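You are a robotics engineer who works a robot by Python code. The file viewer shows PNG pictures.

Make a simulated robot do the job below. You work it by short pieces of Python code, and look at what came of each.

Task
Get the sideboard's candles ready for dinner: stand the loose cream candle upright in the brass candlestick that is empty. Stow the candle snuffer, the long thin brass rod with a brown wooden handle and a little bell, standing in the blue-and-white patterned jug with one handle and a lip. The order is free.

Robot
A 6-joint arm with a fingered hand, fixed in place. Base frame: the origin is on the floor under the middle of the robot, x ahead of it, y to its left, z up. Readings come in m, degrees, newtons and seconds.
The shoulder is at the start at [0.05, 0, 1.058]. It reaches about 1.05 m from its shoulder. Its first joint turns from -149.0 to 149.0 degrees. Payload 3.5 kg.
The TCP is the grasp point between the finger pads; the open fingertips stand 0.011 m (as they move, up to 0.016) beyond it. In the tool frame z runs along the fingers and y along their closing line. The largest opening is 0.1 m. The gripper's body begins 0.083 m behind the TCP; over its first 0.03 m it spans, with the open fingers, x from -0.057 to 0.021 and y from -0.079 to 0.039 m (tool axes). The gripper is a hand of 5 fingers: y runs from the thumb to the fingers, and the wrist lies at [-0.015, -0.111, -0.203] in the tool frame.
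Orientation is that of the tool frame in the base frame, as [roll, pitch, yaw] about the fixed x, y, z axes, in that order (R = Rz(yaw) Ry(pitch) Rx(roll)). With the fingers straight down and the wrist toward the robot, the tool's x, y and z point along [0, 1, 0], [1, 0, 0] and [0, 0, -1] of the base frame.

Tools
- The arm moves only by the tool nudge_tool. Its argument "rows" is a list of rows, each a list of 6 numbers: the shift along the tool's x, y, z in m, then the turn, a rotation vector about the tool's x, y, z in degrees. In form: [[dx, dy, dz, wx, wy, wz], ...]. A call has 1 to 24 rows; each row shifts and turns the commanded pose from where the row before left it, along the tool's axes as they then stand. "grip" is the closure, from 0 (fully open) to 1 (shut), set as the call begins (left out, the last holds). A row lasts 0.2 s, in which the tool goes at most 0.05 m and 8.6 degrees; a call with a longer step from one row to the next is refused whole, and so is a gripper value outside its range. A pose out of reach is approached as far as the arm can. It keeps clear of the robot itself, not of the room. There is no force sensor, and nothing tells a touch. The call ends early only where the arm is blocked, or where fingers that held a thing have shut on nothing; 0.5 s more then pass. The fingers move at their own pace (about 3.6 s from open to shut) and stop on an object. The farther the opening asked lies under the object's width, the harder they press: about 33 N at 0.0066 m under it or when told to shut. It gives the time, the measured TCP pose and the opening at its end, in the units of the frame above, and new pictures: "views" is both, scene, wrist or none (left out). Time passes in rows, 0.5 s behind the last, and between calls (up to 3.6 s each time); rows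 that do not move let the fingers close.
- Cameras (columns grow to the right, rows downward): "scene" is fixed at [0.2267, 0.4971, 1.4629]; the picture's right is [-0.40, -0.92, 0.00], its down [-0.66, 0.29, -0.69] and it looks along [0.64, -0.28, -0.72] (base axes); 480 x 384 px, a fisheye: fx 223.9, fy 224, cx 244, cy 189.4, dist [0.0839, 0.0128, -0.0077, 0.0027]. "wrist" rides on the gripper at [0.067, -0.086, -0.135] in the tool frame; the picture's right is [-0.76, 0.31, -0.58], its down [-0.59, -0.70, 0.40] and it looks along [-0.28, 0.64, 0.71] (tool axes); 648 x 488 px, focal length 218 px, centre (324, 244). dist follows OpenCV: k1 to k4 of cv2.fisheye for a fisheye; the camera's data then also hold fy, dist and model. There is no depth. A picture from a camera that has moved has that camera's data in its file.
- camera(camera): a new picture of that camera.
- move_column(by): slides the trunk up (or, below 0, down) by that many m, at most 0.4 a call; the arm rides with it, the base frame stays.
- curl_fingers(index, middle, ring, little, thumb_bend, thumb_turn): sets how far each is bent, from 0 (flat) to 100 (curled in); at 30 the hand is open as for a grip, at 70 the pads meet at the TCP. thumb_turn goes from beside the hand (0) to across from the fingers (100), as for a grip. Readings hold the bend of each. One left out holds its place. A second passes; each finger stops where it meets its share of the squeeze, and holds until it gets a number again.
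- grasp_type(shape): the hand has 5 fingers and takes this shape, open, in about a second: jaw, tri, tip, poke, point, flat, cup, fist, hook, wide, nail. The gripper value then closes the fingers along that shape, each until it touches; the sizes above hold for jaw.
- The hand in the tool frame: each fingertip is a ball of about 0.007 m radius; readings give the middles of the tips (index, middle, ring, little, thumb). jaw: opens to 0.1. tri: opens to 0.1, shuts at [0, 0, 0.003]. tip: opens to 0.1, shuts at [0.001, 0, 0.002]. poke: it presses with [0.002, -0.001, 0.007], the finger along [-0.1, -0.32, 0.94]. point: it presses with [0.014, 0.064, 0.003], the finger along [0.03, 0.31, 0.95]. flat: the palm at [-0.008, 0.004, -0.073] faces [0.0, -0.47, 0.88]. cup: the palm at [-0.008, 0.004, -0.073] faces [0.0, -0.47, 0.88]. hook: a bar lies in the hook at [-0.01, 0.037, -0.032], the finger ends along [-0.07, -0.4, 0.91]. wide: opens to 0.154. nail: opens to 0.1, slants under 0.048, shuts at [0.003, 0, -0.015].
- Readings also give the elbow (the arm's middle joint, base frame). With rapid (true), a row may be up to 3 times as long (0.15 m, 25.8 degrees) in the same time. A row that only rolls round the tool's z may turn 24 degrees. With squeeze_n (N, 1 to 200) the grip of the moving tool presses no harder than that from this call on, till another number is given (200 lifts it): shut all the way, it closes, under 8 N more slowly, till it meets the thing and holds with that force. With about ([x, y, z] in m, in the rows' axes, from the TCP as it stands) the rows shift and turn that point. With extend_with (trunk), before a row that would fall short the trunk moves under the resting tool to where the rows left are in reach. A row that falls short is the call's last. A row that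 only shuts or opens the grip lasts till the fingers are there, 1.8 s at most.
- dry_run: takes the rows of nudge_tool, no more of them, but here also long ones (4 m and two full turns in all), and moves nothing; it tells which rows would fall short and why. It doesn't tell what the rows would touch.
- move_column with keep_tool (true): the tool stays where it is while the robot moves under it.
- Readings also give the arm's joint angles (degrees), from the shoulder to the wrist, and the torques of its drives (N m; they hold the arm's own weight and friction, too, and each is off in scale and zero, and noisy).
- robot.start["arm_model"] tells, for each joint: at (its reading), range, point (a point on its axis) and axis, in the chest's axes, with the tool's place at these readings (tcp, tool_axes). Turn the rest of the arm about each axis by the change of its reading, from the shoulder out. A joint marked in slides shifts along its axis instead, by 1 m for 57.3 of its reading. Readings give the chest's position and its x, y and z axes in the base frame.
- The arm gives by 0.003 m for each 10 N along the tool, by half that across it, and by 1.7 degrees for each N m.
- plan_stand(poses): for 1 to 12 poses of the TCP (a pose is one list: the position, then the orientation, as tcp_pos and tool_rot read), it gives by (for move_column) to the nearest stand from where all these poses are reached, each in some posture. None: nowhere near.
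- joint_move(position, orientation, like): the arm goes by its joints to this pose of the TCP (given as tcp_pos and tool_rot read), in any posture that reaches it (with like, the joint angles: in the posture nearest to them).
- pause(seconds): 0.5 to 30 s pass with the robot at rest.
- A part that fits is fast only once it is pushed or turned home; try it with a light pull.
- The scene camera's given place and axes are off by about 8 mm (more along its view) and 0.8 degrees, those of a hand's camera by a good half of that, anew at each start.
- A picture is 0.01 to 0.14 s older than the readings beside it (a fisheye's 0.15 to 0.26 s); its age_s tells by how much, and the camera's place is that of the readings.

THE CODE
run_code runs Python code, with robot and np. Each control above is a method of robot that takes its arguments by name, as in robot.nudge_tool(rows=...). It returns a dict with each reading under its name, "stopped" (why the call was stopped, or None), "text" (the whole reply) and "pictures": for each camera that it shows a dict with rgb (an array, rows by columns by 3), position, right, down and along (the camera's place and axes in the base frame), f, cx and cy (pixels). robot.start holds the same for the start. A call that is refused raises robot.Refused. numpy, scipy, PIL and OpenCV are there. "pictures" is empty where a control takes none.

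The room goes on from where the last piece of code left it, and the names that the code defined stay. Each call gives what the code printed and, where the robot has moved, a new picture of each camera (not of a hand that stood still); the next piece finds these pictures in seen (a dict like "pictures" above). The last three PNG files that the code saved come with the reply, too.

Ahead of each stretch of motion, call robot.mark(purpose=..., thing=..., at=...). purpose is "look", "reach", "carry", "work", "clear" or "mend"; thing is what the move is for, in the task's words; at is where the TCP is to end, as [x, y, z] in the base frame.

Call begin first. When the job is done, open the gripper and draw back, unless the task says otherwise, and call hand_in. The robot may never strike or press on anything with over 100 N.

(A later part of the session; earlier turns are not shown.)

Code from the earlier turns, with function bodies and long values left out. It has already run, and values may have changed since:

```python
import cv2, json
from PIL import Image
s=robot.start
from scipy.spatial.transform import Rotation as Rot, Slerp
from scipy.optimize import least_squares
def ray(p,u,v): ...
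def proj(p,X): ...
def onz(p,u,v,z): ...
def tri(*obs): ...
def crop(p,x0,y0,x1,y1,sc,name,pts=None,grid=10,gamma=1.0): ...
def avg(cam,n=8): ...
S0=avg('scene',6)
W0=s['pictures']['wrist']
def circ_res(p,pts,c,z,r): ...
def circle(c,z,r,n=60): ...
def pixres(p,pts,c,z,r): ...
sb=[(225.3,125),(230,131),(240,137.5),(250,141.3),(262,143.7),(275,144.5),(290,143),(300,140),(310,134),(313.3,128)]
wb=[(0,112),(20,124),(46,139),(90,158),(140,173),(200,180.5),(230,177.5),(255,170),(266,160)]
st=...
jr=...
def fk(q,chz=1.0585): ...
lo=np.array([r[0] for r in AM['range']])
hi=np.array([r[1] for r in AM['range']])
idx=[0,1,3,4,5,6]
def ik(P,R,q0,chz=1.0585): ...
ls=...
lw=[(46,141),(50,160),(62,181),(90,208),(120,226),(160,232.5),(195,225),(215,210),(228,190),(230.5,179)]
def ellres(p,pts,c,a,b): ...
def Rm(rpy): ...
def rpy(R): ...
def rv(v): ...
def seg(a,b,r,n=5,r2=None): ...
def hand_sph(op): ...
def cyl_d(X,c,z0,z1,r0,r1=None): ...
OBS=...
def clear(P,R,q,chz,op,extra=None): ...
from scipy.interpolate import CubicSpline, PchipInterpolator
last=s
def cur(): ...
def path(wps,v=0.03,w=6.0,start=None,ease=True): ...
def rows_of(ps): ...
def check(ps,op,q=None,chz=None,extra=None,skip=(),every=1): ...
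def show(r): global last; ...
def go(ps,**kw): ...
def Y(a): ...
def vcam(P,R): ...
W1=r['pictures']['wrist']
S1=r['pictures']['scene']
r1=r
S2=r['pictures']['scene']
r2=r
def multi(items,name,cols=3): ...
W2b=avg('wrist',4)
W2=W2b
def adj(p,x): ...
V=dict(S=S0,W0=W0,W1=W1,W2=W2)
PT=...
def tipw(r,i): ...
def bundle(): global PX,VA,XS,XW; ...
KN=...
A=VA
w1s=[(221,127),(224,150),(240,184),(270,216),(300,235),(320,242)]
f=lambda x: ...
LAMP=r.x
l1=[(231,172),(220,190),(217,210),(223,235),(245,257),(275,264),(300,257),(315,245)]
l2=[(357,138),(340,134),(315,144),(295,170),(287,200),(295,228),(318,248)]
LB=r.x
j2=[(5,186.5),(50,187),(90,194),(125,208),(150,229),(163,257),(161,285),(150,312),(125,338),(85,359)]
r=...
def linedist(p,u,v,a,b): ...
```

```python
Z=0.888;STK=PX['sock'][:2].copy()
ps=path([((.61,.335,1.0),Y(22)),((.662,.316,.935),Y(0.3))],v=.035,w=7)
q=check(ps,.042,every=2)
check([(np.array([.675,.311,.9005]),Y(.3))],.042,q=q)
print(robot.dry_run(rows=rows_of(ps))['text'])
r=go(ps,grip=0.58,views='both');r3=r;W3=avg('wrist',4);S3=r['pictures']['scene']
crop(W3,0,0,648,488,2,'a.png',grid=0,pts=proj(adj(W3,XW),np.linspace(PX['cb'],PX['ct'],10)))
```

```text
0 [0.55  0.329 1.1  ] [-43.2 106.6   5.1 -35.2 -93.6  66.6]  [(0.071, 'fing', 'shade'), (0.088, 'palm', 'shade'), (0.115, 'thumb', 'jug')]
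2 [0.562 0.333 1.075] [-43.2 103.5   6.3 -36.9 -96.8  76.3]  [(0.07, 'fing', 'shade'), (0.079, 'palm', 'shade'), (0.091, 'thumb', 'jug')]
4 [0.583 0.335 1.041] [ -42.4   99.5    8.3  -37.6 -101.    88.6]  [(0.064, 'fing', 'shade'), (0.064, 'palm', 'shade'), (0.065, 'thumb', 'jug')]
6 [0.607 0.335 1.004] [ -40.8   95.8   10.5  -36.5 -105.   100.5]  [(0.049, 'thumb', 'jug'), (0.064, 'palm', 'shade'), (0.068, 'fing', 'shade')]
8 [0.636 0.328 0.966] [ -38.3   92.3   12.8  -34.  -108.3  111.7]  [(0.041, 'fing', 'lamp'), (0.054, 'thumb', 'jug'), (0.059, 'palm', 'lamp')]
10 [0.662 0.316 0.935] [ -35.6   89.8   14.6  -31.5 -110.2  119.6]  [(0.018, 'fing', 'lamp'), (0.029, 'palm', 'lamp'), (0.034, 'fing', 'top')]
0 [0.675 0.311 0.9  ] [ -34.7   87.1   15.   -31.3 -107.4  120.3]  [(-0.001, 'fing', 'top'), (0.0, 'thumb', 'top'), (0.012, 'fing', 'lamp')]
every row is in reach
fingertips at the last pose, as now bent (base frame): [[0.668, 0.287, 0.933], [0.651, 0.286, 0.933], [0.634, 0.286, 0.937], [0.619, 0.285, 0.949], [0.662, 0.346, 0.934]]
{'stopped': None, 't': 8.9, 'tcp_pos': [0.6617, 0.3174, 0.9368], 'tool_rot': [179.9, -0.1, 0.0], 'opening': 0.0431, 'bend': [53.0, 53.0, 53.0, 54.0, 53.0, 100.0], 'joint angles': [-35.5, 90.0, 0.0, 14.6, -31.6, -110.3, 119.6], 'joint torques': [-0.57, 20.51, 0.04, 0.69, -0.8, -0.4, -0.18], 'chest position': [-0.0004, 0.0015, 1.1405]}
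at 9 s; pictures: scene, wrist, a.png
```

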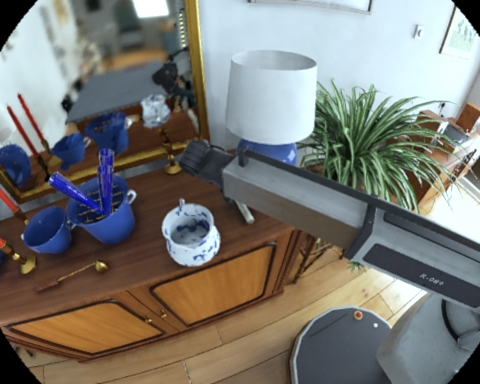

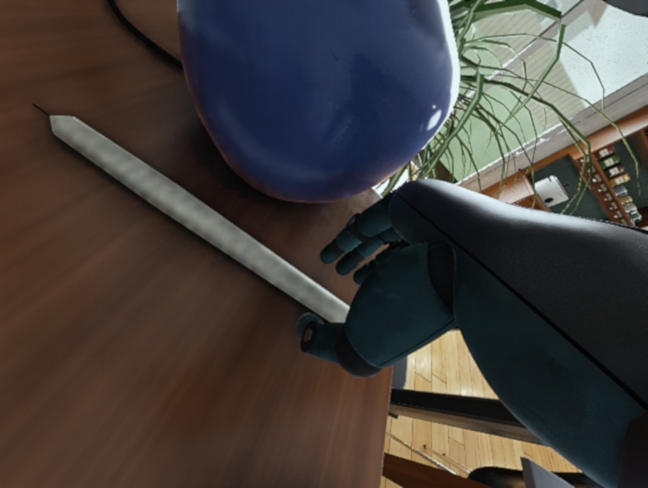

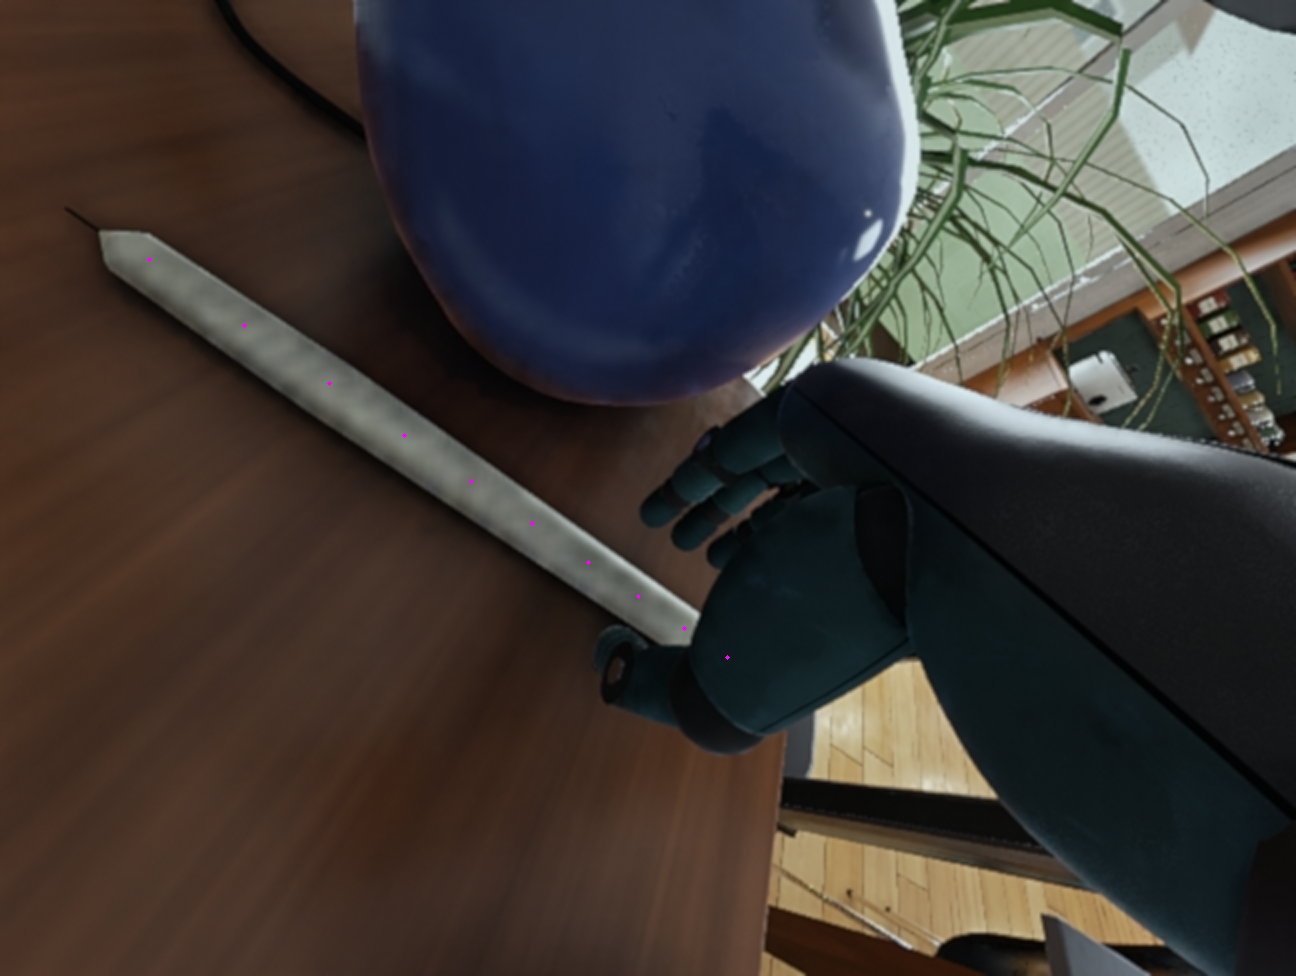

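```python
from scipy.ndimage import map_coordinates, gaussian_filter1d
def edges(p,a,b,rad,ts,win=3.5,ch=1):
    out=[];g=p['rgb'][...,ch].astype(float)
    for t in ts:
        X=a+(b-a)*t;n=np.cross(X-p['position'],b-a);n/=np.linalg.norm(n)
        e=proj(p,[X,X+(b-a)*.01]);d=e[1]-e[0];d/=np.linalg.norm(d);nn=np.array([-d[1],d[0]])
        for sg in(-1,1):
            c=proj(p,X+sg*n*rad)[0];o=nn*np.sign((c-e[0])@nn)
            if not(4<c[0]<g.shape[1]-4 and 4<c[1]<g.shape[0]-4): continue
            u=np.linspace(-win,win,71);pp=c+u[:,None]*o;v=map_coordinates(g,[pp[:,1],pp[:,0]],order=3)
            gr=-np.gradient(gaussian_filter1d(v,2));i=gr.argmax()
            if 2<i<68: out.append((t,sg,*pp[i]))
    return out
V['W3']=W3;PT['ct']=[('W1',210.3,170.7),('W2',260,160),('W3',51,116)];PT['cor'].append(('W3',*proj(adj(W3,XW),PX['cor'])[0]));PT['cor'].pop()
PT.pop('ct');ct=np.array([.851,.311,.9066])
bundle();A=VA;cb=PX['cb']
E={'W0':edges(A['W0'],cb,ct,.011,np.linspace(.27,.45,5)),'W1':edges(A['W1'],cb,ct,.011,np.linspace(.08,.85,12)),'W2':edges(A['W2'],cb,ct,.011,np.linspace(.08,.85,12)),'W3':edges(A['W3'],cb,ct,.0105,np.linspace(.28,.95,12),win=5)}
def f(x):
    a=np.array([.588,x[0],x[1]]);b=np.array([.851,x[2],x[3]])
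    return [abs(linedist(A[c],u,v,a,b))-(x[4]+(x[5]-x[4])*t) for c in E for t,sg,u,v in E[c]]
r=least_squares(f,[.31,.9,.31,.9,.011,.011],loss='soft_l1',f_scale=.0005);print(r.x,np.std(r.fun));print(r.fun*1000)
l3=[(178,10),(181,60),(197,112),(225,162),(260,192),(310,203),(360,193),(410,162),(445,125),(459,85),(452,30)]
rr=least_squares(lambda x:np.concatenate([ellres(A[c],pp,x[:3],x[3],x[4]) for c,pp in(('S',ls),('W0',lw),('W1',l1),('W2',l2),('W3',l3))]),LB);print(rr.x,rr.fun[-11:])
```

```text
XS [ 0.0044  0.0025 -0.0012  0.1637  0.1627 -0.0469] XW [-0.0017  0.0002  0.0039 -0.3735 -0.0802 -0.2028] cost 6.224103154472585
sock [0.9459 0.4824 1.024 ] [0.0048 0.002  0.0035] [('W1', [0.0, 0.1]), ('W2', [-0.0, -0.1]), ('S', [0.0, 0.1])]
foot [0.9485 0.4845 0.9   ] [0.0054 0.0022 0.0048] [('W1', [-0.1, 0.0]), ('W2', [0.0, 0.3]), ('S', [-0.5, -0.7])]
cb [0.5881 0.3096 0.9011] [0.0018 0.0019 0.003 ] [('W1', [-0.1, -0.2]), ('W2', [0.1, -0.1]), ('S', [0.3, 0.4])]
cor [0.5237 0.0782 0.8848] [0.002  0.002  0.0026] [('W1', [-0.3, 0.2]), ('W0', [0.1, -0.0]), ('S', [0.2, -0.4])]
estop [ 0.1911 -0.1597  0.2657] [0.0054 0.0076 0.0131] [('W1', [-0.1, 0.0]), ('W2', [0.0, -0.1]), ('S', [0.1, 0.0])]
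mir [0.976  0.3141 0.9358] [0.0462 0.0115 0.0301] [('W2', [-0.1, -0.0]), ('S', [0.1, 0.0])]
fl [0.4114 0.5471 0.0001] [0.0052 0.0047 0.002 ] [('W1', [0.2, 0.1]), ('W2', [-0.2, 0.0]), ('S', [-0.1, -0.0])]
led [ 0.0923 -0.2163  0.2566] [0.0066 0.0104 0.0159] [('W2', [0.1, -0.0]), ('S', [-0.1, 0.1])]
W2 [ 0.  -0.1]
W0 [0.2 0. ]
S [0.2 0.3]
S [0.3 0.2]
S [-0.1 -0.4]
S [-0.2  0.3]
S [-0.2  0.2]
S [-0.3  0.1]
[0.3096 0.8996 0.3095 0.9007 0.0119 0.0105] 0.0004596166750167051
[-0.0779 -0.0156 -0.4607  0.2802 -0.2778  0.008  -0.3185  0.2026 -0.116  -0.4475  0.1206 -0.4451  0.2092 -0.286   0.2907 -0.1196  0.2096 -0.1102
  0.4325 -0.1009  0.3299  0.252   0.5459  0.2685  0.5919  0.1054  0.8046  0.3011  0.6623 -0.0566 -0.4033 -0.8098 -0.2716  0.1897 -0.6018  0.1641
 -0.1829  0.2914 -0.5361  0.256  -0.1072  0.2139  0.0075  0.5042  0.2892  0.4555  0.067   0.224   0.1785  1.0566 -0.2406  0.8183  0.0413  0.9393
 -0.9563 -0.2667 -0.1377 -0.641  -0.0101 -0.5965  0.1114 -0.4234  0.0001 -0.25    0.1154 -0.1928  0.117  -0.1294  0.1184  0.1612  0.2213  0.1237
  0.318   0.203  -0.2634 -0.3196 -0.8106 -0.9952 -1.595  -1.2345]
[0.7599 0.1735 0.981  0.1074 0.1116] [ 0.0004  0.0008  0.0003  0.0023  0.0026 -0.0025 -0.0044 -0.0007  0.0049  0.0026 -0.0079]
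at 9 s; pictures: none, as the robot has not moved
```

```python
ps=path([((.675,.3115,.918),Y(0)),((.678,.3105,.9005),Y(0))],v=.012)
r=go(ps,views='wrist');r4=r;W4=r['pictures']['wrist']
if not r['stopped']:
    r=robot.nudge_tool(rows=[[0]*6]*2,grip=1.0,squeeze_n=30,views='both');show(r);print(r['fingertips']);r5=r;W5=r['pictures']['wrist']
    multi([(W4,330,280,80,proj(adj(W4,XW),np.linspace([.588,.3096,.9],[.851,.3096,.9],20))),(W5,330,280,80,proj(adj(W5,XW),np.linspace([.588,.3096,.9],[.851,.3096,.9],20)))],'a.png',2)
```

```text
{'stopped': None, 't': 10.4, 'tcp_pos': [0.678, 0.3102, 0.9003], 'tool_rot': [179.9, -0.1, 0.2], 'opening': 0.0431, 'bend': [53.0, 53.0, 53.0, 54.0, 53.0, 100.0], 'joint angles': [-34.3, 87.2, 0.0, 15.1, -31.5, -107.3, 120.1], 'joint torques': [-0.15, 21.74, 0.0, -1.27, -0.72, -0.5, -0.18], 'chest position': [-0.0012, 0.0017, 1.1398]}
{'stopped': None, 't': 12.5, 'tcp_pos': [0.6784, 0.3102, 0.9001], 'tool_rot': [179.9, -0.1, 0.2], 'opening': 0.0115, 'bend': [63.0, 66.0, 70.0, 70.0, 63.0, 100.0], 'joint angles': [-34.3, 87.2, 0.0, 15.1, -31.5, -107.3, 120.1], 'joint torques': [0.21, 21.05, -0.23, -1.13, -0.8, -0.49, -0.13], 'chest position': [-0.0012, 0.0018, 1.1398]}
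[[0.0048, 0.0142, 0.004], [-0.0119, 0.0114, 0.0038], [-0.0272, 0.0081, -0.0009], [-0.0429, 0.0096, -0.011], [0.0034, -0.0144, 0.0018]]
at 13 s; pictures: scene, wrist, a.png
```

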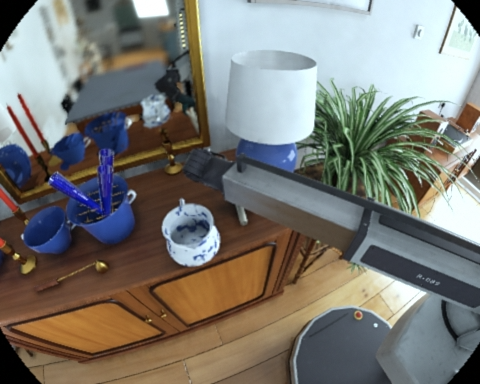

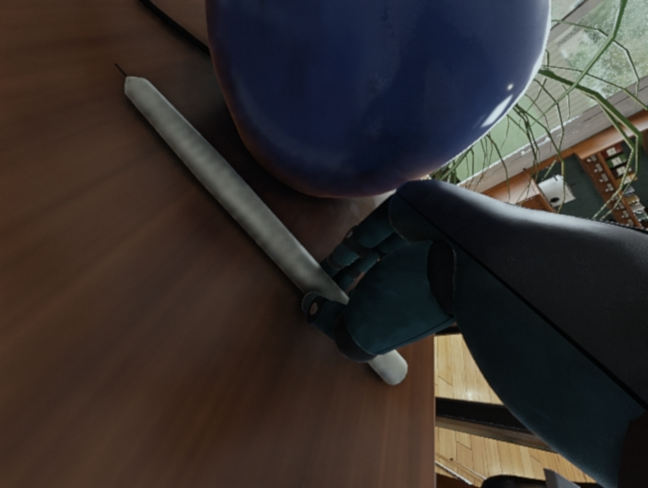

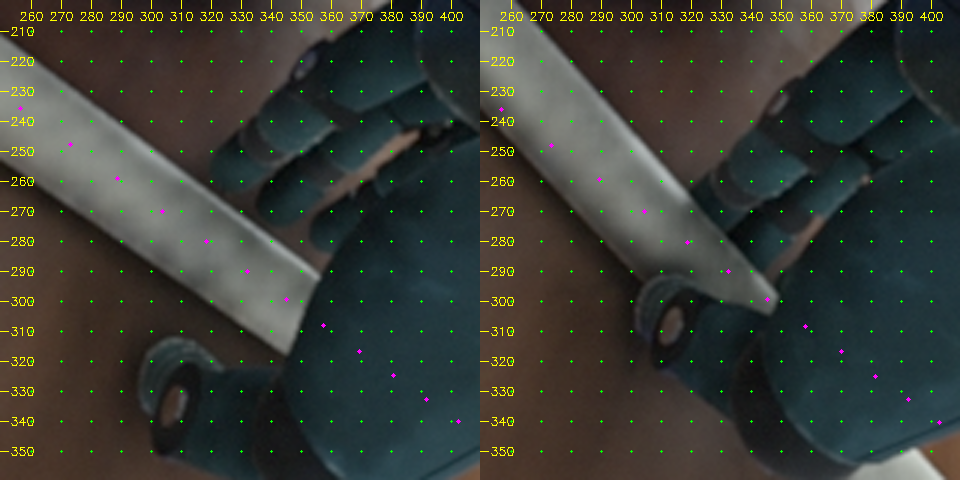

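```python
W5=avg('wrist',4);S5=avg('scene',3)
r=robot.camera(camera='wrist');print(r['text'])
multi([(W5,130,85,30),(W5,390,365,30),(W5,325,290,40),(W4,20,70,30),(W3,55,120,30),(S5,240,215,20)],'a.png')
```

```text
taken
at 13 s; pictures: a.png
```

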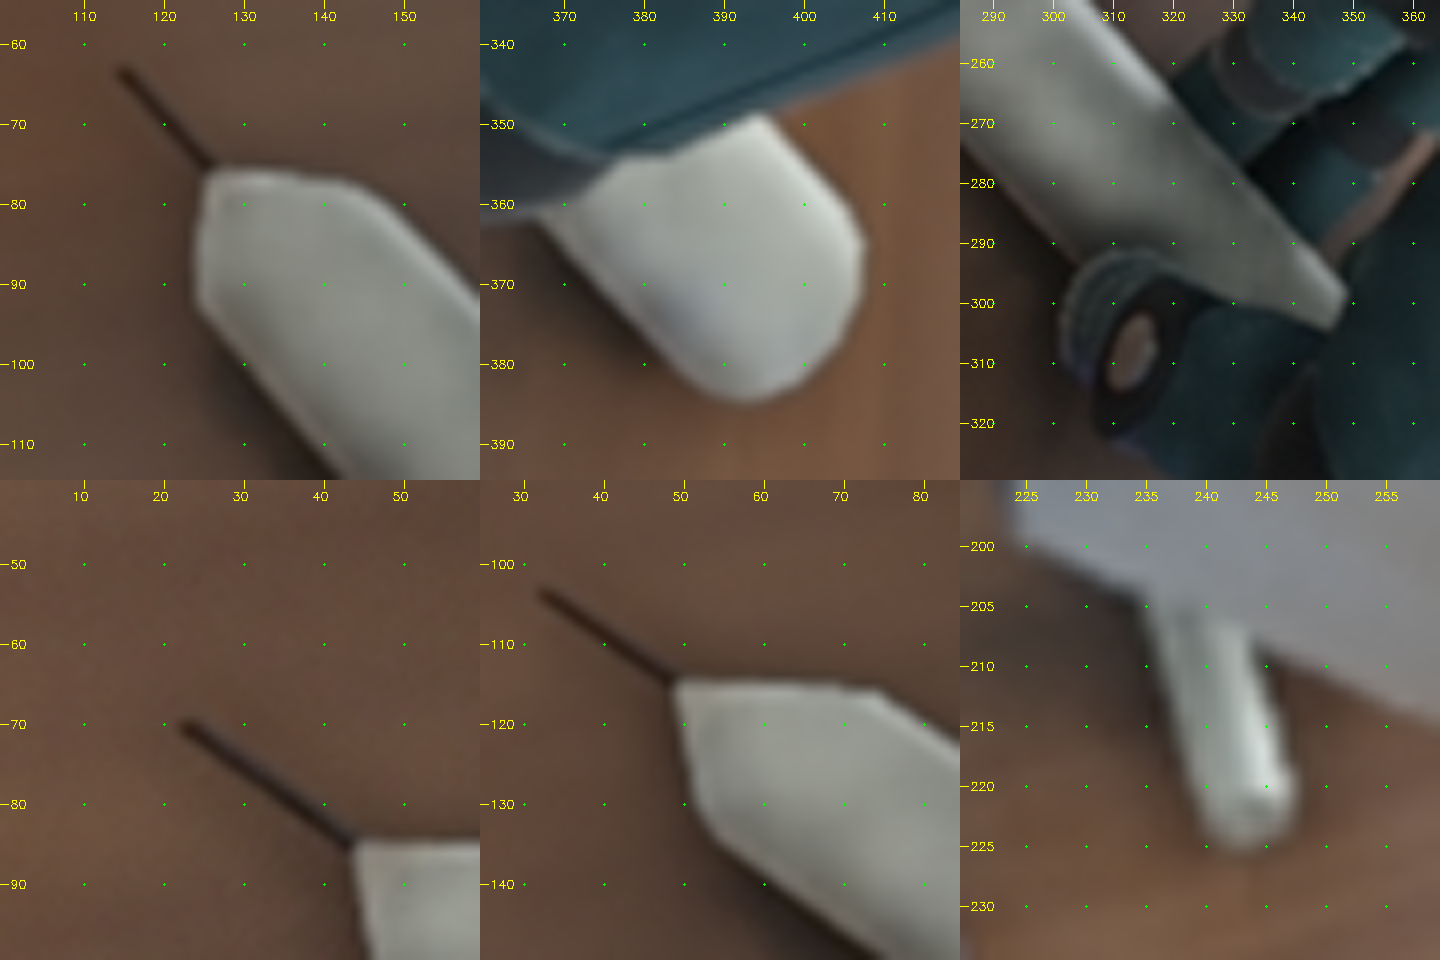

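```python
aw=lambda p:adj(p,XW);asn=lambda p:adj(p,XS)
print('tip before',tri((aw(W3),49,114.7),(aw(W4),43.7,84.8),(aw(W2),260,158.3)), onz(aw(W3),49,114.7,.899),onz(aw(W4),43.7,84.8,.899))
fb,e=tri((aw(W5),396.5,371),(asn(S5),243.2,221.7));print('foot',fb,e)
for z in(.895,.899,.903,.908): t=onz(aw(W5),125.7,76,z);print(t,np.linalg.norm(t-fb))
ft=onz(aw(W5),125.7,76,.899)
P,R=cur();print(R.T@(fb-P),R.T@(ft-P))
# width profile before and after
for nm,p,a,b,ts in(('W4',aw(W4),np.array([.588,.3096,.9]),onz(aw(W4),43.7,84.8,.899),np.linspace(.42,.92,11)),('W3',aw(W3),np.array([.588,.3096,.9]),onz(aw(W3),49,114.7,.899),np.linspace(.22,.92,15)),('W5',aw(W5),fb,ft,np.r_[.02,.04,np.linspace(.42,.92,11)])):
    e=edges(p,a,b,.0105,ts,win=5);d={}
    for t,sg,u,v in e: d.setdefault(round(t,2),[]).append(abs(linedist(p,u,v,a,b)))
    print(nm,{float(t):round(float(sum(v))*1000,1) for t,v in d.items() if len(v)==2})
print(OBS['lamp'](np.linspace(fb,ft,10))-.011)
```

```text
tip before (array([0.874 , 0.3064, 0.8947]), [0.0003, 0.0002, 0.0003]) [0.8705 0.3084 0.899 ] [0.87   0.3093 0.899 ]
foot [0.5933 0.3343 0.9016] [0.0026, 0.0026]
[0.8688 0.2641 0.895 ] 0.28434406966147735
[0.8651 0.2679 0.899 ] 0.2797972780353838
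[0.8615 0.2718 0.903 ] 0.27533572287367847
[0.8569 0.2766 0.908 ] 0.26988507498079295
[-0.085  -0.0244 -0.0017] [0.1866 0.0429 0.0015]
W4 {0.42: 22.4, 0.47: 22.4, 0.52: 22.4, 0.57: 22.4, 0.62: 22.3, 0.67: 22.4, 0.72: 22.3, 0.77: 21.5, 0.82: 20.2, 0.87: 19.1, 0.92: 17.8}
W3 {0.22: 22.5, 0.27: 22.6, 0.32: 22.4, 0.37: 22.5, 0.42: 22.4, 0.47: 22.3, 0.52: 22.4, 0.57: 22.4, 0.62: 22.5, 0.67: 22.4, 0.72: 22.4, 0.77: 21.5, 0.82: 20.2, 0.87: 19.1, 0.92: 17.7}
W5 {0.02: 22.3, 0.04: 22.4, 0.42: 22.7, 0.47: 22.7, 0.52: 22.8, 0.57: 22.7, 0.62: 22.8, 0.67: 22.7, 0.72: 22.7, 0.77: 21.6, 0.82: 20.4, 0.87: 19.2, 0.92: 18.0}
[0.125  0.1005 0.0777 0.0576 0.041  0.0292 0.0234 0.0243 0.0318 0.045 ]
at 13 s; pictures: none, as the robot has not moved
```

```python
CF=np.array([-.085,-.0238,.0]);CT=np.array([.1866,.0415,.0])
def cand(CF,CT): return {'candle':np.array(seg(CF,CT,.0112,20))}
OBS['stick']=lambda X:np.minimum(cyl_d(X,STK,Z,1.025,.017),cyl_d(X,STK,Z,Z+.015,.04))
def upright(head,CF,CT):
    a=(CT-CF)/np.linalg.norm(CT-CF);w=np.array([.015,.111,.203]);w=w-a*(a@w);w/=np.linalg.norm(w)
    h=np.radians(head);Wd=np.array([np.cos(h),np.sin(h),0]);U=np.array([0,0,1.])
    return np.array([U,Wd,np.cross(U,Wd)]).T@np.array([a,w,np.cross(a,w)])
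chz=last['chest position'][2]
for head in (24,20,16):
  for dz in (.04,0,-.035):
    R=upright(head,CF,CT);P=np.array([.946,.483,1.024+dz])-R@CF
    q=ik(P,R,[-30,85,0,18,47,23,43],chz);print(head,dz,P,q[idx].round(1),[c for c in clear(P,R,q,chz,.02)][:4])
```

```text
24 0.04 [0.9485 0.481  1.1522] [-29.4  87.9  17.9  54.6  17.6  23.8] [(0.023, 'boom', 'shade'), (0.025, 'fing', 'wall'), (0.032, 'wrist', 'shade'), (0.054, 'thumb', 'wall')]
24 0 [0.9485 0.481  1.1122] [-29.4  85.1  18.   47.9  19.4  30.8] [(0.025, 'fing', 'wall'), (0.026, 'boom', 'shade'), (0.045, 'fing', 'stick'), (0.05, 'wrist', 'shade')]
24 -0.035 [0.9485 0.481  1.0772] [-29.4  82.6  18.3  43.   21.2  36. ] [(0.014, 'fing', 'stick'), (0.025, 'fing', 'wall'), (0.039, 'thumb', 'stick'), (0.047, 'boom', 'shade')]
20 0.04 [0.9484 0.4808 1.1522] [-30.5  87.9  18.   62.3  22.   15.8] [(0.026, 'fing', 'wall'), (0.036, 'boom', 'shade'), (0.047, 'wrist', 'shade'), (0.053, 'thumb', 'wall')]
20 0 [0.9484 0.4808 1.1122] [-30.5  85.1  18.2  56.4  23.4  22.2] [(0.026, 'fing', 'wall'), (0.038, 'boom', 'shade'), (0.045, 'fing', 'stick'), (0.053, 'thumb', 'wall')]
20 -0.035 [0.9484 0.4808 1.0772] [-30.5  82.6  18.4  51.9  24.9  27.2] [(0.014, 'fing', 'stick'), (0.026, 'fing', 'wall'), (0.039, 'thumb', 'stick'), (0.049, 'palm', 'stick')]
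16 0.04 [0.9482 0.4806 1.1522] [-31.6  88.   18.2  67.3  26.6  10.5] [(0.027, 'fing', 'wall'), (0.05, 'boom', 'shade'), (0.052, 'thumb', 'wall'), (0.062, 'wrist', 'shade')]
16 0 [0.9482 0.4806 1.1122] [-31.6  85.1  18.4  62.3  27.8  16.2] [(0.027, 'fing', 'wall'), (0.045, 'fing', 'stick'), (0.049, 'wrist', 'jug'), (0.05, 'boom', 'jug')]
16 -0.035 [0.9482 0.4806 1.0772] [-31.6  82.6  18.6  58.3  29.1  20.7] [(0.014, 'fing', 'stick'), (0.027, 'fing', 'wall'), (0.036, 'wrist', 'jug'), (0.038, 'boom', 'jug')]
at 13 s; pictures: none, as the robot has not moved
```

```python
def jpath(Q,chz,v=.03,w=6.5,start=None,end=None,jmax=14):
    Q=np.array(Q,float);n=len(Q)
    po=[fk(q,chz)[:2] for q in Q]
    cost=lambda a,b:max(np.linalg.norm(a[0]-b[0])/v,np.degrees(Rot.from_matrix(a[1].T@b[1]).magnitude())/w)
    t=np.r_[0,np.cumsum([cost(a,b) for a,b in zip(po[:-1],po[1:])])];f=PchipInterpolator(t,Q)
    u=np.linspace(0,t[-1],300);pp=[fk(f(x),chz)[:2] for x in u];dq=np.abs(np.diff(f(u),axis=0)).max(1)/jmax
    c=np.r_[0,np.cumsum([max(cost(a,b),d) for a,b,d in zip(pp[:-1],pp[1:],dq)])];m=int(np.ceil(c[-1]));wt=np.r_[.3,.7,np.ones(m-2),.7,.3]
    uu=np.interp(np.r_[0,np.cumsum(wt)]/wt.sum()*c[-1],c,u)
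    return [fk(f(x),chz)[:2] for x in uu],[f(x) for x in uu]
def checkq(ps,qs,op,chz,extra=None,skip=()):
    for i,((P,R),q) in enumerate(zip(ps,qs)):
        print(i,P.round(3),q[idx].round(0),'LIM' if ((q<lo-1e-6)|(q>hi+1e-6)).any() else '',[c for c in clear(P,R,q,chz,op,extra) if c[1:] not in skip][:3])
P,R=cur();qa=ik(P,R,last['joint angles'],chz)
q1=ik(np.array([.674,.314,.922]),Y(6),qa,chz)
q2=ik(np.array([.68,.335,.99]),Y(24)@rv([0,8,0]),q1,chz)
RF=upright(20,CF,CT);PF=np.array([.915,.467,1.024+.045])-RF@CF
qf=ik(PF,RF,[-30,85,0,18,62,22,15],chz)
q3=np.array([-33,91,0,14.5,22,-60,60.]);q4=np.array([-31.8,89.5,0,15.2,55,-14,23.])
print(q1,q2,qf)
ps,qs=jpath([qa,q1,q2,q3,q4,qf],chz,w=7.8)
checkq(ps,qs,.02,chz,cand(CF,CT))
rows=rows_of(ps);print(len(rows),np.linalg.norm(np.array(rows)[:,3:],axis=1).max())
print(robot.dry_run(rows=rows_of([ps[0]]+ps[-23:]))['text'])
```

```text
[ -35.3212   88.8099    0.       14.4722  -33.107  -106.1448  114.8437] [-37.5594  94.0488   0.      12.0275 -37.8435 -95.0965 103.1119] [-30.6773  88.226    0.      16.0192  63.0751  21.9814  14.9519]
0 [0.678 0.31  0.9  ] [ -35.   87.   15.  -32. -107.  120.]  [(-0.001, 'fing', 'top'), (0.0, 'thumb', 'top'), (0.001, 'candle', 'top')]
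1 [0.676 0.312 0.909] [ -35.   88.   15.  -32. -107.  118.]  [(0.008, 'fing', 'top'), (0.009, 'candle', 'top'), (0.009, 'thumb', 'top')]
2 [0.673 0.315 0.929] [ -36.   89.   14.  -34. -106.  114.]  [(0.014, 'fing', 'lamp'), (0.02, 'palm', 'lamp'), (0.026, 'candle', 'lamp')]
3 [0.673 0.321 0.958] [ -37.   92.   13.  -36. -102.  109.]  [(0.018, 'fing', 'lamp'), (0.032, 'palm', 'lamp'), (0.034, 'candle', 'lamp')]
4 [0.676 0.329 0.984] [-37.  94.  12. -37. -98. 106.]  [(0.027, 'fing', 'lamp'), (0.046, 'palm', 'lamp'), (0.05, 'candle', 'lamp')]
5 [0.686 0.342 0.989] [-38.  94.  12. -37. -93. 100.]  [(0.034, 'fing', 'lamp'), (0.052, 'palm', 'lamp'), (0.053, 'palm', 'shade')]
6 [0.692 0.362 0.98 ] [-37.  94.  12. -33. -88.  95.]  [(0.04, 'fing', 'lamp'), (0.052, 'palm', 'lamp'), (0.063, 'thumb', 'jug')]
7 [0.694 0.385 0.969] [-37.  94.  13. -27. -85.  90.]  [(0.051, 'thumb', 'jug'), (0.052, 'fing', 'lamp'), (0.056, 'candle', 'stick')]
8 [0.693 0.409 0.96 ] [-36.  93.  13. -21. -81.  86.]  [(0.039, 'thumb', 'jug'), (0.045, 'candle', 'jug'), (0.052, 'candle', 'top')]
9 [0.691 0.435 0.953] [-36.  93.  13. -14. -78.  82.]  [(0.023, 'thumb', 'jug'), (0.027, 'candle', 'jug'), (0.045, 'candle', 'top')]
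10 [0.69  0.46  0.951] [-35.  92.  13.  -6. -75.  78.]  [(0.003, 'thumb', 'jug'), (0.009, 'candle', 'jug'), (0.033, 'fing', 'jug')]
11 [0.689 0.485 0.953] [-34.  92.  14.   1. -72.  74.]  [(-0.012, 'thumb', 'jug'), (-0.008, 'candle', 'jug'), (0.014, 'fing', 'jug')]
12 [0.69  0.51  0.959] [-34.  92.  14.   9. -69.  70.]  [(-0.022, 'candle', 'jug'), (-0.017, 'thumb', 'jug'), (0.004, 'fing', 'jug')]
13 [0.694 0.533 0.97 ] [-33.  91.  14.  16. -65.  65.]  [(-0.025, 'candle', 'jug'), (-0.01, 'candle', 'pot'), (-0.005, 'thumb', 'jug')]
14 [0.702 0.554 0.984] [-33.  91.  15.  23. -59.  59.]  [(-0.027, 'candle', 'pot'), (-0.016, 'candle', 'jug'), (0.009, 'thumb', 'jug')]
15 [0.713 0.57  1.002] [-33.  91.  15.  28. -54.  54.]  [(-0.043, 'candle', 'pot'), (-0.006, 'candle', 'jug'), (0.021, 'palm', 'jug')]
16 [0.727 0.583 1.021] [-33.  90.  15.  34. -48.  48.]  [(-0.045, 'candle', 'pot'), (0.016, 'candle', 'jug'), (0.031, 'palm', 'jug')]
17 [0.743 0.591 1.041] [-32.  90.  15.  39. -41.  41.]  [(-0.039, 'candle', 'pot'), (0.04, 'candle', 'jug'), (0.041, 'fing', 'pot')]
18 [0.762 0.594 1.061] [-32.  90.  15.  44. -34.  36.]  [(-0.021, 'candle', 'pot'), (0.032, 'fing', 'pot'), (0.039, 'thumb', 'pot')]
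19 [0.784 0.592 1.08 ] [-32.  90.  15.  49. -27.  30.]  [(-0.001, 'candle', 'pot'), (0.037, 'fing', 'pot'), (0.037, 'thumb', 'pot')]
20 [0.806 0.584 1.097] [-32.  90.  15.  53. -20.  25.]  [(0.022, 'candle', 'pot'), (0.043, 'thumb', 'pot'), (0.048, 'wrist', 'shade')]
21 [0.829 0.571 1.111] [-32.  89.  15.  56. -12.  22.]  [(0.045, 'wrist', 'shade'), (0.049, 'candle', 'pot'), (0.05, 'boom', 'shade')]
22 [0.851 0.555 1.123] [-32.  89.  15.  58.  -6.  20.]  [(0.043, 'wrist', 'shade'), (0.047, 'boom', 'shade'), (0.075, 'fing', 'stick')]
23 [0.871 0.536 1.133] [-31.  89.  16.  60.   1.  18.]  [(0.041, 'wrist', 'shade'), (0.045, 'boom', 'shade'), (0.072, 'fing', 'stick')]
24 [0.889 0.514 1.142] [-31.  89.  16.  61.   8.  16.]  [(0.039, 'wrist', 'shade'), (0.042, 'boom', 'shade'), (0.052, 'candle', 'stick')]
25 [0.905 0.49  1.15 ] [-31.  88.  16.  63.  15.  15.]  [(0.037, 'candle', 'stick'), (0.038, 'wrist', 'shade'), (0.04, 'boom', 'shade')]
26 [0.914 0.473 1.155] [-31.  88.  16.  63.  20.  15.]  [(0.035, 'candle', 'stick'), (0.036, 'wrist', 'shade'), (0.038, 'boom', 'shade')]
27 [0.917 0.465 1.157] [-31.  88.  16.  63.  22.  15.]  [(0.036, 'candle', 'stick'), (0.036, 'wrist', 'shade'), (0.038, 'boom', 'shade')]
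27 7.688613105040466
every row is in reach
fingertips at the last pose, as now bent (base frame): [[0.93, 0.456, 1.166], [0.93, 0.456, 1.15], [0.927, 0.452, 1.134], [0.924, 0.441, 1.119], [0.908, 0.474, 1.158]]
at 13 s; pictures: scene, wrist
```

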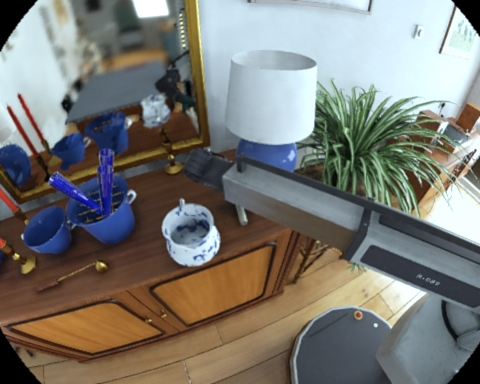

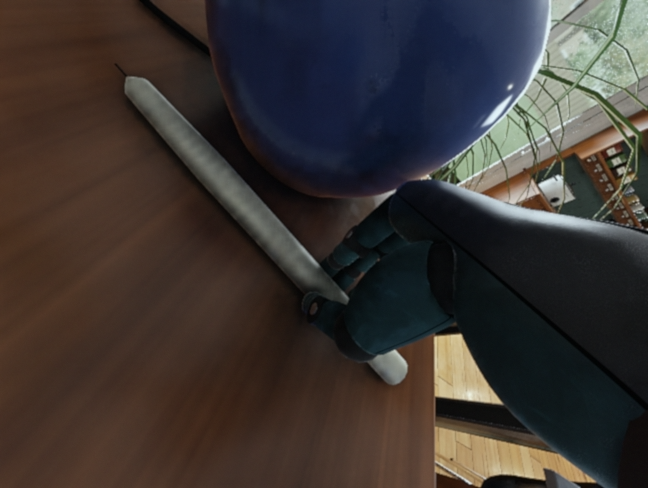

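```python
q2=ik(np.array([.68,.335,.99]),Y(22)@rv([0,8,0]),q1,chz)
Q=[qa,q1,q2,[-37,94,0,12.2,-28,-55,94],[-34,91,0,13.3,-6,-10,82],[-32.5,89,0,14.3,4,12,73],qf]
ps,qs=jpath(Q,chz,v=.035,w=8.0,jmax=16)
checkq(ps,qs,.02,chz,cand(CF,CT))
rows=rows_of(ps);print(len(rows),np.linalg.norm(np.array(rows)[:,3:],axis=1).max())
d=robot.dry_run(rows=rows_of([ps[0]]+ps[-23:]));print({k:v for k,v in d.items() if k!='pictures'})
```

```text
0 [0.678 0.31  0.9  ] [ -35.   87.   15.  -32. -107.  120.]  [(-0.001, 'fing', 'top'), (0.0, 'thumb', 'top'), (0.001, 'candle', 'top')]
1 [0.676 0.312 0.908] [ -35.   88.   15.  -32. -107.  118.]  [(0.008, 'fing', 'top'), (0.008, 'thumb', 'top'), (0.009, 'candle', 'top')]
2 [0.673 0.315 0.93 ] [ -36.   89.   14.  -34. -106.  113.]  [(0.014, 'fing', 'lamp'), (0.021, 'palm', 'lamp'), (0.027, 'candle', 'lamp')]
3 [0.672 0.322 0.963] [ -37.   92.   13.  -36. -102.  109.]  [(0.02, 'fing', 'lamp'), (0.035, 'palm', 'lamp'), (0.036, 'candle', 'lamp')]
4 [0.677 0.332 0.989] [-38.  94.  12. -38. -97. 105.]  [(0.03, 'fing', 'lamp'), (0.05, 'palm', 'lamp'), (0.051, 'palm', 'shade')]
5 [0.695 0.35  0.991] [-38.  94.  12. -37. -91. 102.]  [(0.036, 'fing', 'lamp'), (0.053, 'palm', 'shade'), (0.054, 'palm', 'lamp')]
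6 [0.713 0.372 0.993] [-38.  94.  12. -36. -83. 100.]  [(0.041, 'fing', 'lamp'), (0.05, 'candle', 'stick'), (0.055, 'palm', 'lamp')]
7 [0.728 0.397 0.998] [-37.  94.  12. -34. -76.  98.]  [(0.041, 'candle', 'stick'), (0.054, 'fing', 'lamp'), (0.059, 'thumb', 'jug')]
8 [0.742 0.422 1.005] [-37.  94.  12. -32. -68.  97.]  [(0.05, 'thumb', 'jug'), (0.061, 'candle', 'jug'), (0.061, 'candle', 'stick')]
9 [0.753 0.447 1.016] [-37.  94.  12. -30. -61.  95.]  [(0.048, 'thumb', 'jug'), (0.057, 'candle', 'jug'), (0.074, 'candle', 'top')]
10 [0.762 0.471 1.03 ] [-37.  94.  12. -27. -53.  94.]  [(0.046, 'candle', 'jug'), (0.052, 'thumb', 'jug'), (0.08, 'palm', 'jug')]
11 [0.771 0.494 1.045] [-37.  94.  12. -24. -46.  92.]  [(0.041, 'candle', 'jug'), (0.062, 'thumb', 'jug'), (0.067, 'candle', 'pot')]
12 [0.779 0.515 1.059] [-36.  93.  12. -21. -38.  90.]  [(0.046, 'candle', 'jug'), (0.051, 'candle', 'pot'), (0.075, 'thumb', 'jug')]
13 [0.788 0.531 1.075] [-36.  93.  13. -16. -30.  88.]  [(0.044, 'candle', 'pot'), (0.059, 'candle', 'jug'), (0.079, 'palm', 'jug')]
14 [0.798 0.543 1.093] [-35.  92.  13. -12. -22.  86.]  [(0.048, 'candle', 'pot'), (0.078, 'candle', 'jug'), (0.08, 'thumb', 'pot')]
15 [0.807 0.55  1.114] [-34.  91.  13.  -8. -14.  83.]  [(0.057, 'candle', 'pot'), (0.074, 'thumb', 'pot'), (0.074, 'wrist', 'shade')]
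16 [0.816 0.552 1.136] [-34.  91.  13.  -4.  -5.  81.]  [(0.067, 'candle', 'pot'), (0.067, 'wrist', 'shade'), (0.072, 'thumb', 'pot')]
17 [0.824 0.549 1.157] [-33.  90.  14.  -1.   3.  78.]  [(0.06, 'wrist', 'shade'), (0.068, 'boom', 'shade'), (0.076, 'thumb', 'pot')]
18 [0.835 0.541 1.177] [-33.  89.  14.   3.  11.  74.]  [(0.052, 'wrist', 'shade'), (0.059, 'boom', 'shade'), (0.086, 'thumb', 'pot')]
19 [0.857 0.52  1.189] [-32.  89.  15.  17.  17.  60.]  [(0.045, 'wrist', 'shade'), (0.051, 'boom', 'shade'), (0.084, 'wrist', 'jug')]
20 [0.88  0.498 1.187] [-31.  88.  15.  32.  20.  45.]  [(0.041, 'wrist', 'shade'), (0.046, 'boom', 'shade'), (0.076, 'candle', 'stick')]
21 [0.9   0.479 1.176] [-31.  88.  16.  48.  21.  30.]  [(0.038, 'wrist', 'shade'), (0.041, 'boom', 'shade'), (0.056, 'candle', 'stick')]
22 [0.913 0.468 1.163] [-31.  88.  16.  58.  22.  20.]  [(0.037, 'wrist', 'shade'), (0.039, 'boom', 'shade'), (0.042, 'candle', 'stick')]
23 [0.917 0.465 1.157] [-31.  88.  16.  63.  22.  15.]  [(0.036, 'candle', 'stick'), (0.036, 'wrist', 'shade'), (0.038, 'boom', 'shade')]
23 7.66322743279227
{'stopped': None, 'text': 'every row is in reach\nfingertips at the last pose, as now bent (base frame): [[0.93, 0.456, 1.166], [0.93, 0.456, 1.15], [0.927, 0.452, 1.134], [0.924, 0.441, 1.119], [0.908, 0.474, 1.158]]', 'every row is in reach': '', 'fingertips at the last pose, as now bent (base frame)': [[0.93, 0.456, 1.166], [0.93, 0.456, 1.15], [0.927, 0.452, 1.134], [0.924, 0.441, 1.119], [0.908, 0.474, 1.158]]}
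at 13 s; pictures: scene, wrist
```

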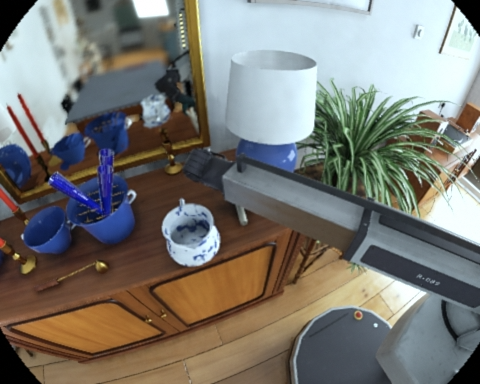

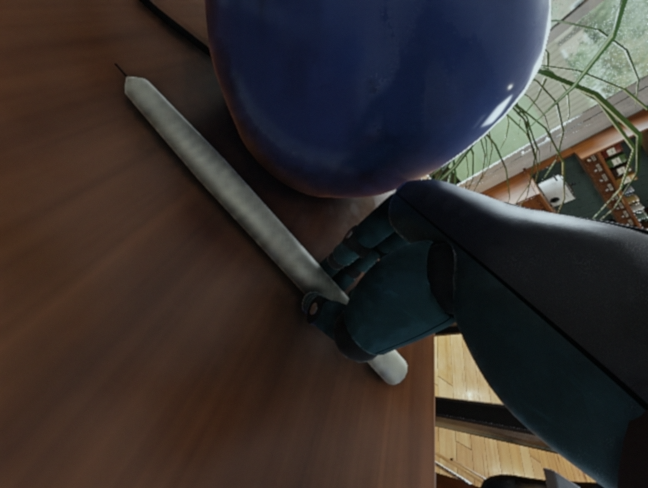

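```python
robot.mark(purpose="carry",thing="loose cream candle",at=[0.948,0.481,1.08])
P,R=cur()
pl=[(P,R)]+ps[1:5]
print(np.array(rows_of(pl)))
r=go(pl,views='both');print(r['fingertips']);W6=r['pictures']['wrist']
multi([(W6,130,85,30),(W6,390,365,30),(W6,325,290,40)],'a.png')
```

```text
[[-0.002  -0.0013 -0.0084  0.0172 -0.2167 -2.2889]
 [-0.003  -0.004  -0.0214  0.1455  0.5584 -5.2354]
 [ 0.     -0.0069 -0.0328  0.2156  3.0856 -6.3885]
 [ 0.0089 -0.0085 -0.0255  0.5014  3.8599 -6.5865]]
{'stopped': None, 't': 13.8, 'tcp_pos': [0.676, 0.3314, 0.9894], 'tool_rot': [-179.6, -7.0, 20.9], 'opening': 0.0105, 'bend': [64.0, 66.0, 69.0, 70.0, 63.0, 100.0], 'joint angles': [-37.1, 94.1, 0.0, 12.2, -37.3, -97.3, 104.7], 'joint torques': [-0.26, 19.85, -0.37, 1.37, -0.95, 0.07, -0.16], 'chest position': [-0.0013, 0.0018, 1.1397]}
[[0.0059, 0.0136, 0.0048], [-0.0119, 0.0114, 0.0038], [-0.028, 0.0085, -0.0005], [-0.0433, 0.0093, -0.0113], [0.0019, -0.0152, 0.0022]]
at 14 s; pictures: scene, wrist, a.png
```

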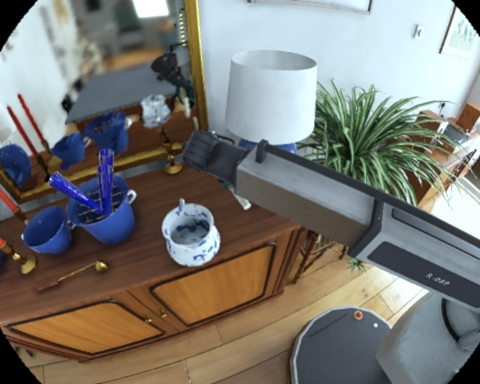

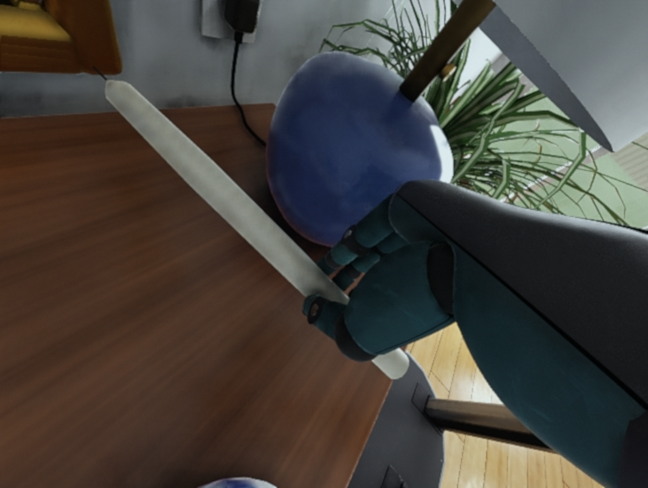

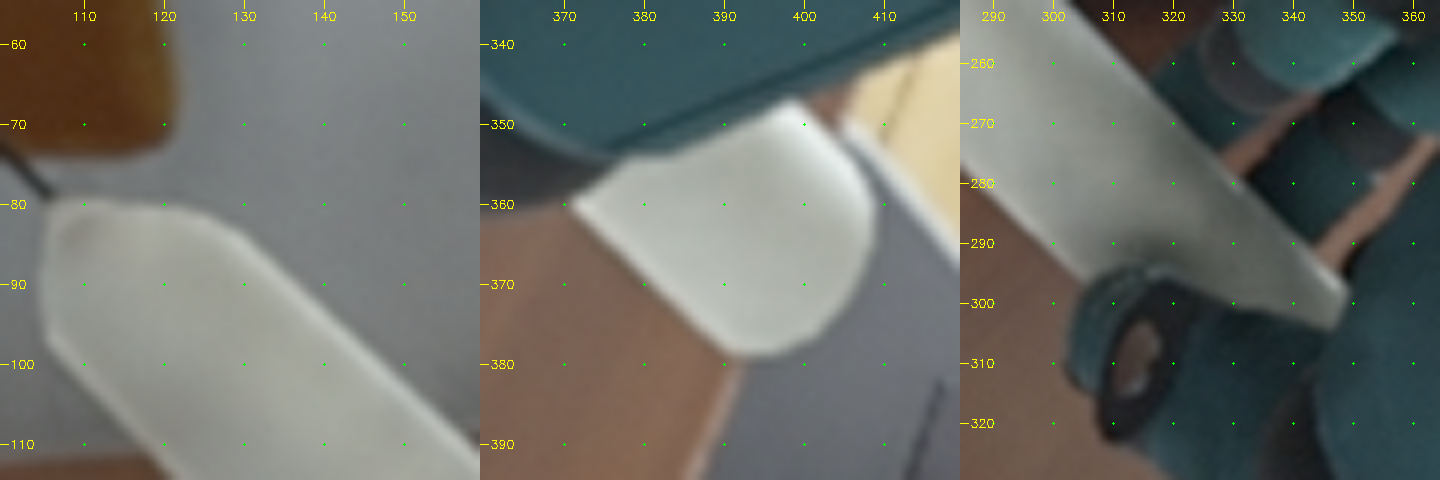

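```python
def toolcam(p,r):
    P=np.array(r['tcp_pos']);R=Rm(r['tool_rot']);q=dict(aw(p));q['position']=R.T@(q['position']-P)
    for k in('right','down','along'): q[k]=R.T@q[k]
    return q
T6=toolcam(W6,last)
def fitc(T,fpx,tpx,rad=.0112,L=.28,ts=np.r_[.03,.05,np.linspace(.42,.7,10)]):
    def f0(x):
        a,b=x[:3],x[3:];e=[proj(T,a)[0]-fpx,proj(T,b)[0]-tpx,[(np.linalg.norm(a-b)-L)/.001,(a+(b-a)*.31)[2]/.002]];return np.concatenate(e)
    x=least_squares(f0,np.r_[CF,CT]).x;return x[:3],x[3:]
print(fitc(toolcam(W5,r5),[396.5,371],[125.7,76]))
CF,CT=fitc(T6,[398.3,365.7],[106,79.5]);print(CF,CT)
P,R=cur();qa=ik(P,R,last['joint angles'],chz)
RF=upright(20,CF,CT);PF=np.array([.915,.467,1.024+.045])-RF@CF
qf=ik(PF,RF,qf,chz)
Q=[qa,[-37,94,0,12.2,-28,-55,94],[-34,91,0,13.3,-4,-10,82],[-32.5,89,0,14.3,6,12,73],qf]
ps,qs=jpath(Q,chz,v=.033,w=7.2,jmax=13)
checkq(ps[::2],qs[::2],.02,chz,cand(CF,CT))
d=robot.dry_run(rows=rows_of(ps));print(len(ps),d['text'])
ok=d['text'].startswith('every row') and min(clear(P,R,q,chz,.02,cand(CF,CT))[0][0] for (P,R),q in zip(ps,qs))>.025
if ok:
    r=go(ps,views='both');r7=r;print(r['fingertips']);W7=avg('wrist',4);S7=avg('scene',3)
    crop(W7,0,0,648,488,2,'a.png',grid=0,gamma=.8);crop(S7,110,50,250,190,8,'b.png',gamma=.8)
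```

```text
(array([-0.086 , -0.0265, -0.0002]), array([0.1856, 0.0418, 0.0003]))
[-0.0844 -0.0208 -0.0019] [0.19   0.0347 0.0043]
0 [0.676 0.331 0.989] [-37.  94.  12. -37. -98. 105.]  [(0.03, 'fing', 'lamp'), (0.049, 'palm', 'lamp'), (0.05, 'palm', 'shade')]
1 [0.695 0.349 0.99 ] [-37.  94.  12. -37. -91. 103.]  [(0.036, 'fing', 'lamp'), (0.052, 'palm', 'lamp'), (0.053, 'palm', 'shade')]
2 [0.726 0.391 0.997] [-37.  94.  12. -34. -77. 100.]  [(0.038, 'candle', 'stick'), (0.05, 'fing', 'lamp'), (0.059, 'palm', 'lamp')]
3 [0.749 0.437 1.012] [-37.  94.  12. -31. -64.  96.]  [(0.049, 'thumb', 'jug'), (0.062, 'candle', 'jug'), (0.074, 'candle', 'top')]
4 [0.766 0.482 1.036] [-37.  94.  12. -26. -50.  93.]  [(0.045, 'candle', 'jug'), (0.056, 'thumb', 'jug'), (0.07, 'candle', 'pot')]
5 [0.78  0.521 1.063] [-36.  93.  12. -19. -36.  89.]  [(0.039, 'candle', 'pot'), (0.049, 'candle', 'jug'), (0.077, 'palm', 'jug')]
6 [0.797 0.546 1.094] [-35.  92.  13. -10. -22.  86.]  [(0.043, 'candle', 'pot'), (0.078, 'candle', 'jug'), (0.078, 'thumb', 'pot')]
7 [0.814 0.552 1.133] [-34.  91.  13.  -3.  -7.  81.]  [(0.064, 'candle', 'pot'), (0.068, 'wrist', 'shade'), (0.072, 'thumb', 'pot')]
8 [0.831 0.543 1.171] [-33.  89.  14.   3.   9.  76.]  [(0.055, 'wrist', 'shade'), (0.062, 'boom', 'shade'), (0.082, 'thumb', 'pot')]
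9 [0.868 0.509 1.188] [-32.  88.  15.  25.  18.  55.]  [(0.044, 'wrist', 'shade'), (0.049, 'boom', 'shade'), (0.083, 'wrist', 'jug')]
10 [0.903 0.476 1.171] [-31.  88.  16.  50.  21.  30.]  [(0.038, 'wrist', 'shade'), (0.041, 'boom', 'shade'), (0.053, 'candle', 'stick')]
11 [0.918 0.465 1.156] [-31.  88.  16.  63.  22.  17.]  [(0.036, 'candle', 'stick'), (0.036, 'wrist', 'shade'), (0.038, 'boom', 'shade')]
23 every row is in reach
fingertips at the last pose, as now bent (base frame): [[0.929, 0.457, 1.167], [0.931, 0.456, 1.149], [0.929, 0.454, 1.132], [0.924, 0.444, 1.117], [0.908, 0.475, 1.157]]
{'stopped': None, 't': 18.6, 'tcp_pos': [0.92, 0.4631, 1.1578], 'tool_rot': [81.5, -78.3, 145.8], 'opening': 0.0021, 'bend': [67.0, 66.0, 66.0, 70.0, 65.0, 100.0], 'joint angles': [-30.4, 88.1, 0.0, 16.0, 62.0, 21.9, 18.6], 'joint torques': [-0.31, 24.26, 0.06, -1.12, -0.47, 0.67, -0.18], 'chest position': [-0.0009, 0.0018, 1.1398]}
[[0.0115, 0.0102, 0.0032], [-0.0094, 0.012, 0.0033], [-0.0265, 0.0127, 0.0013], [-0.0433, 0.0093, -0.0113], [-0.0022, -0.018, 0.0025]]
at 19 s; pictures: scene, wrist, a.png, b.png
```

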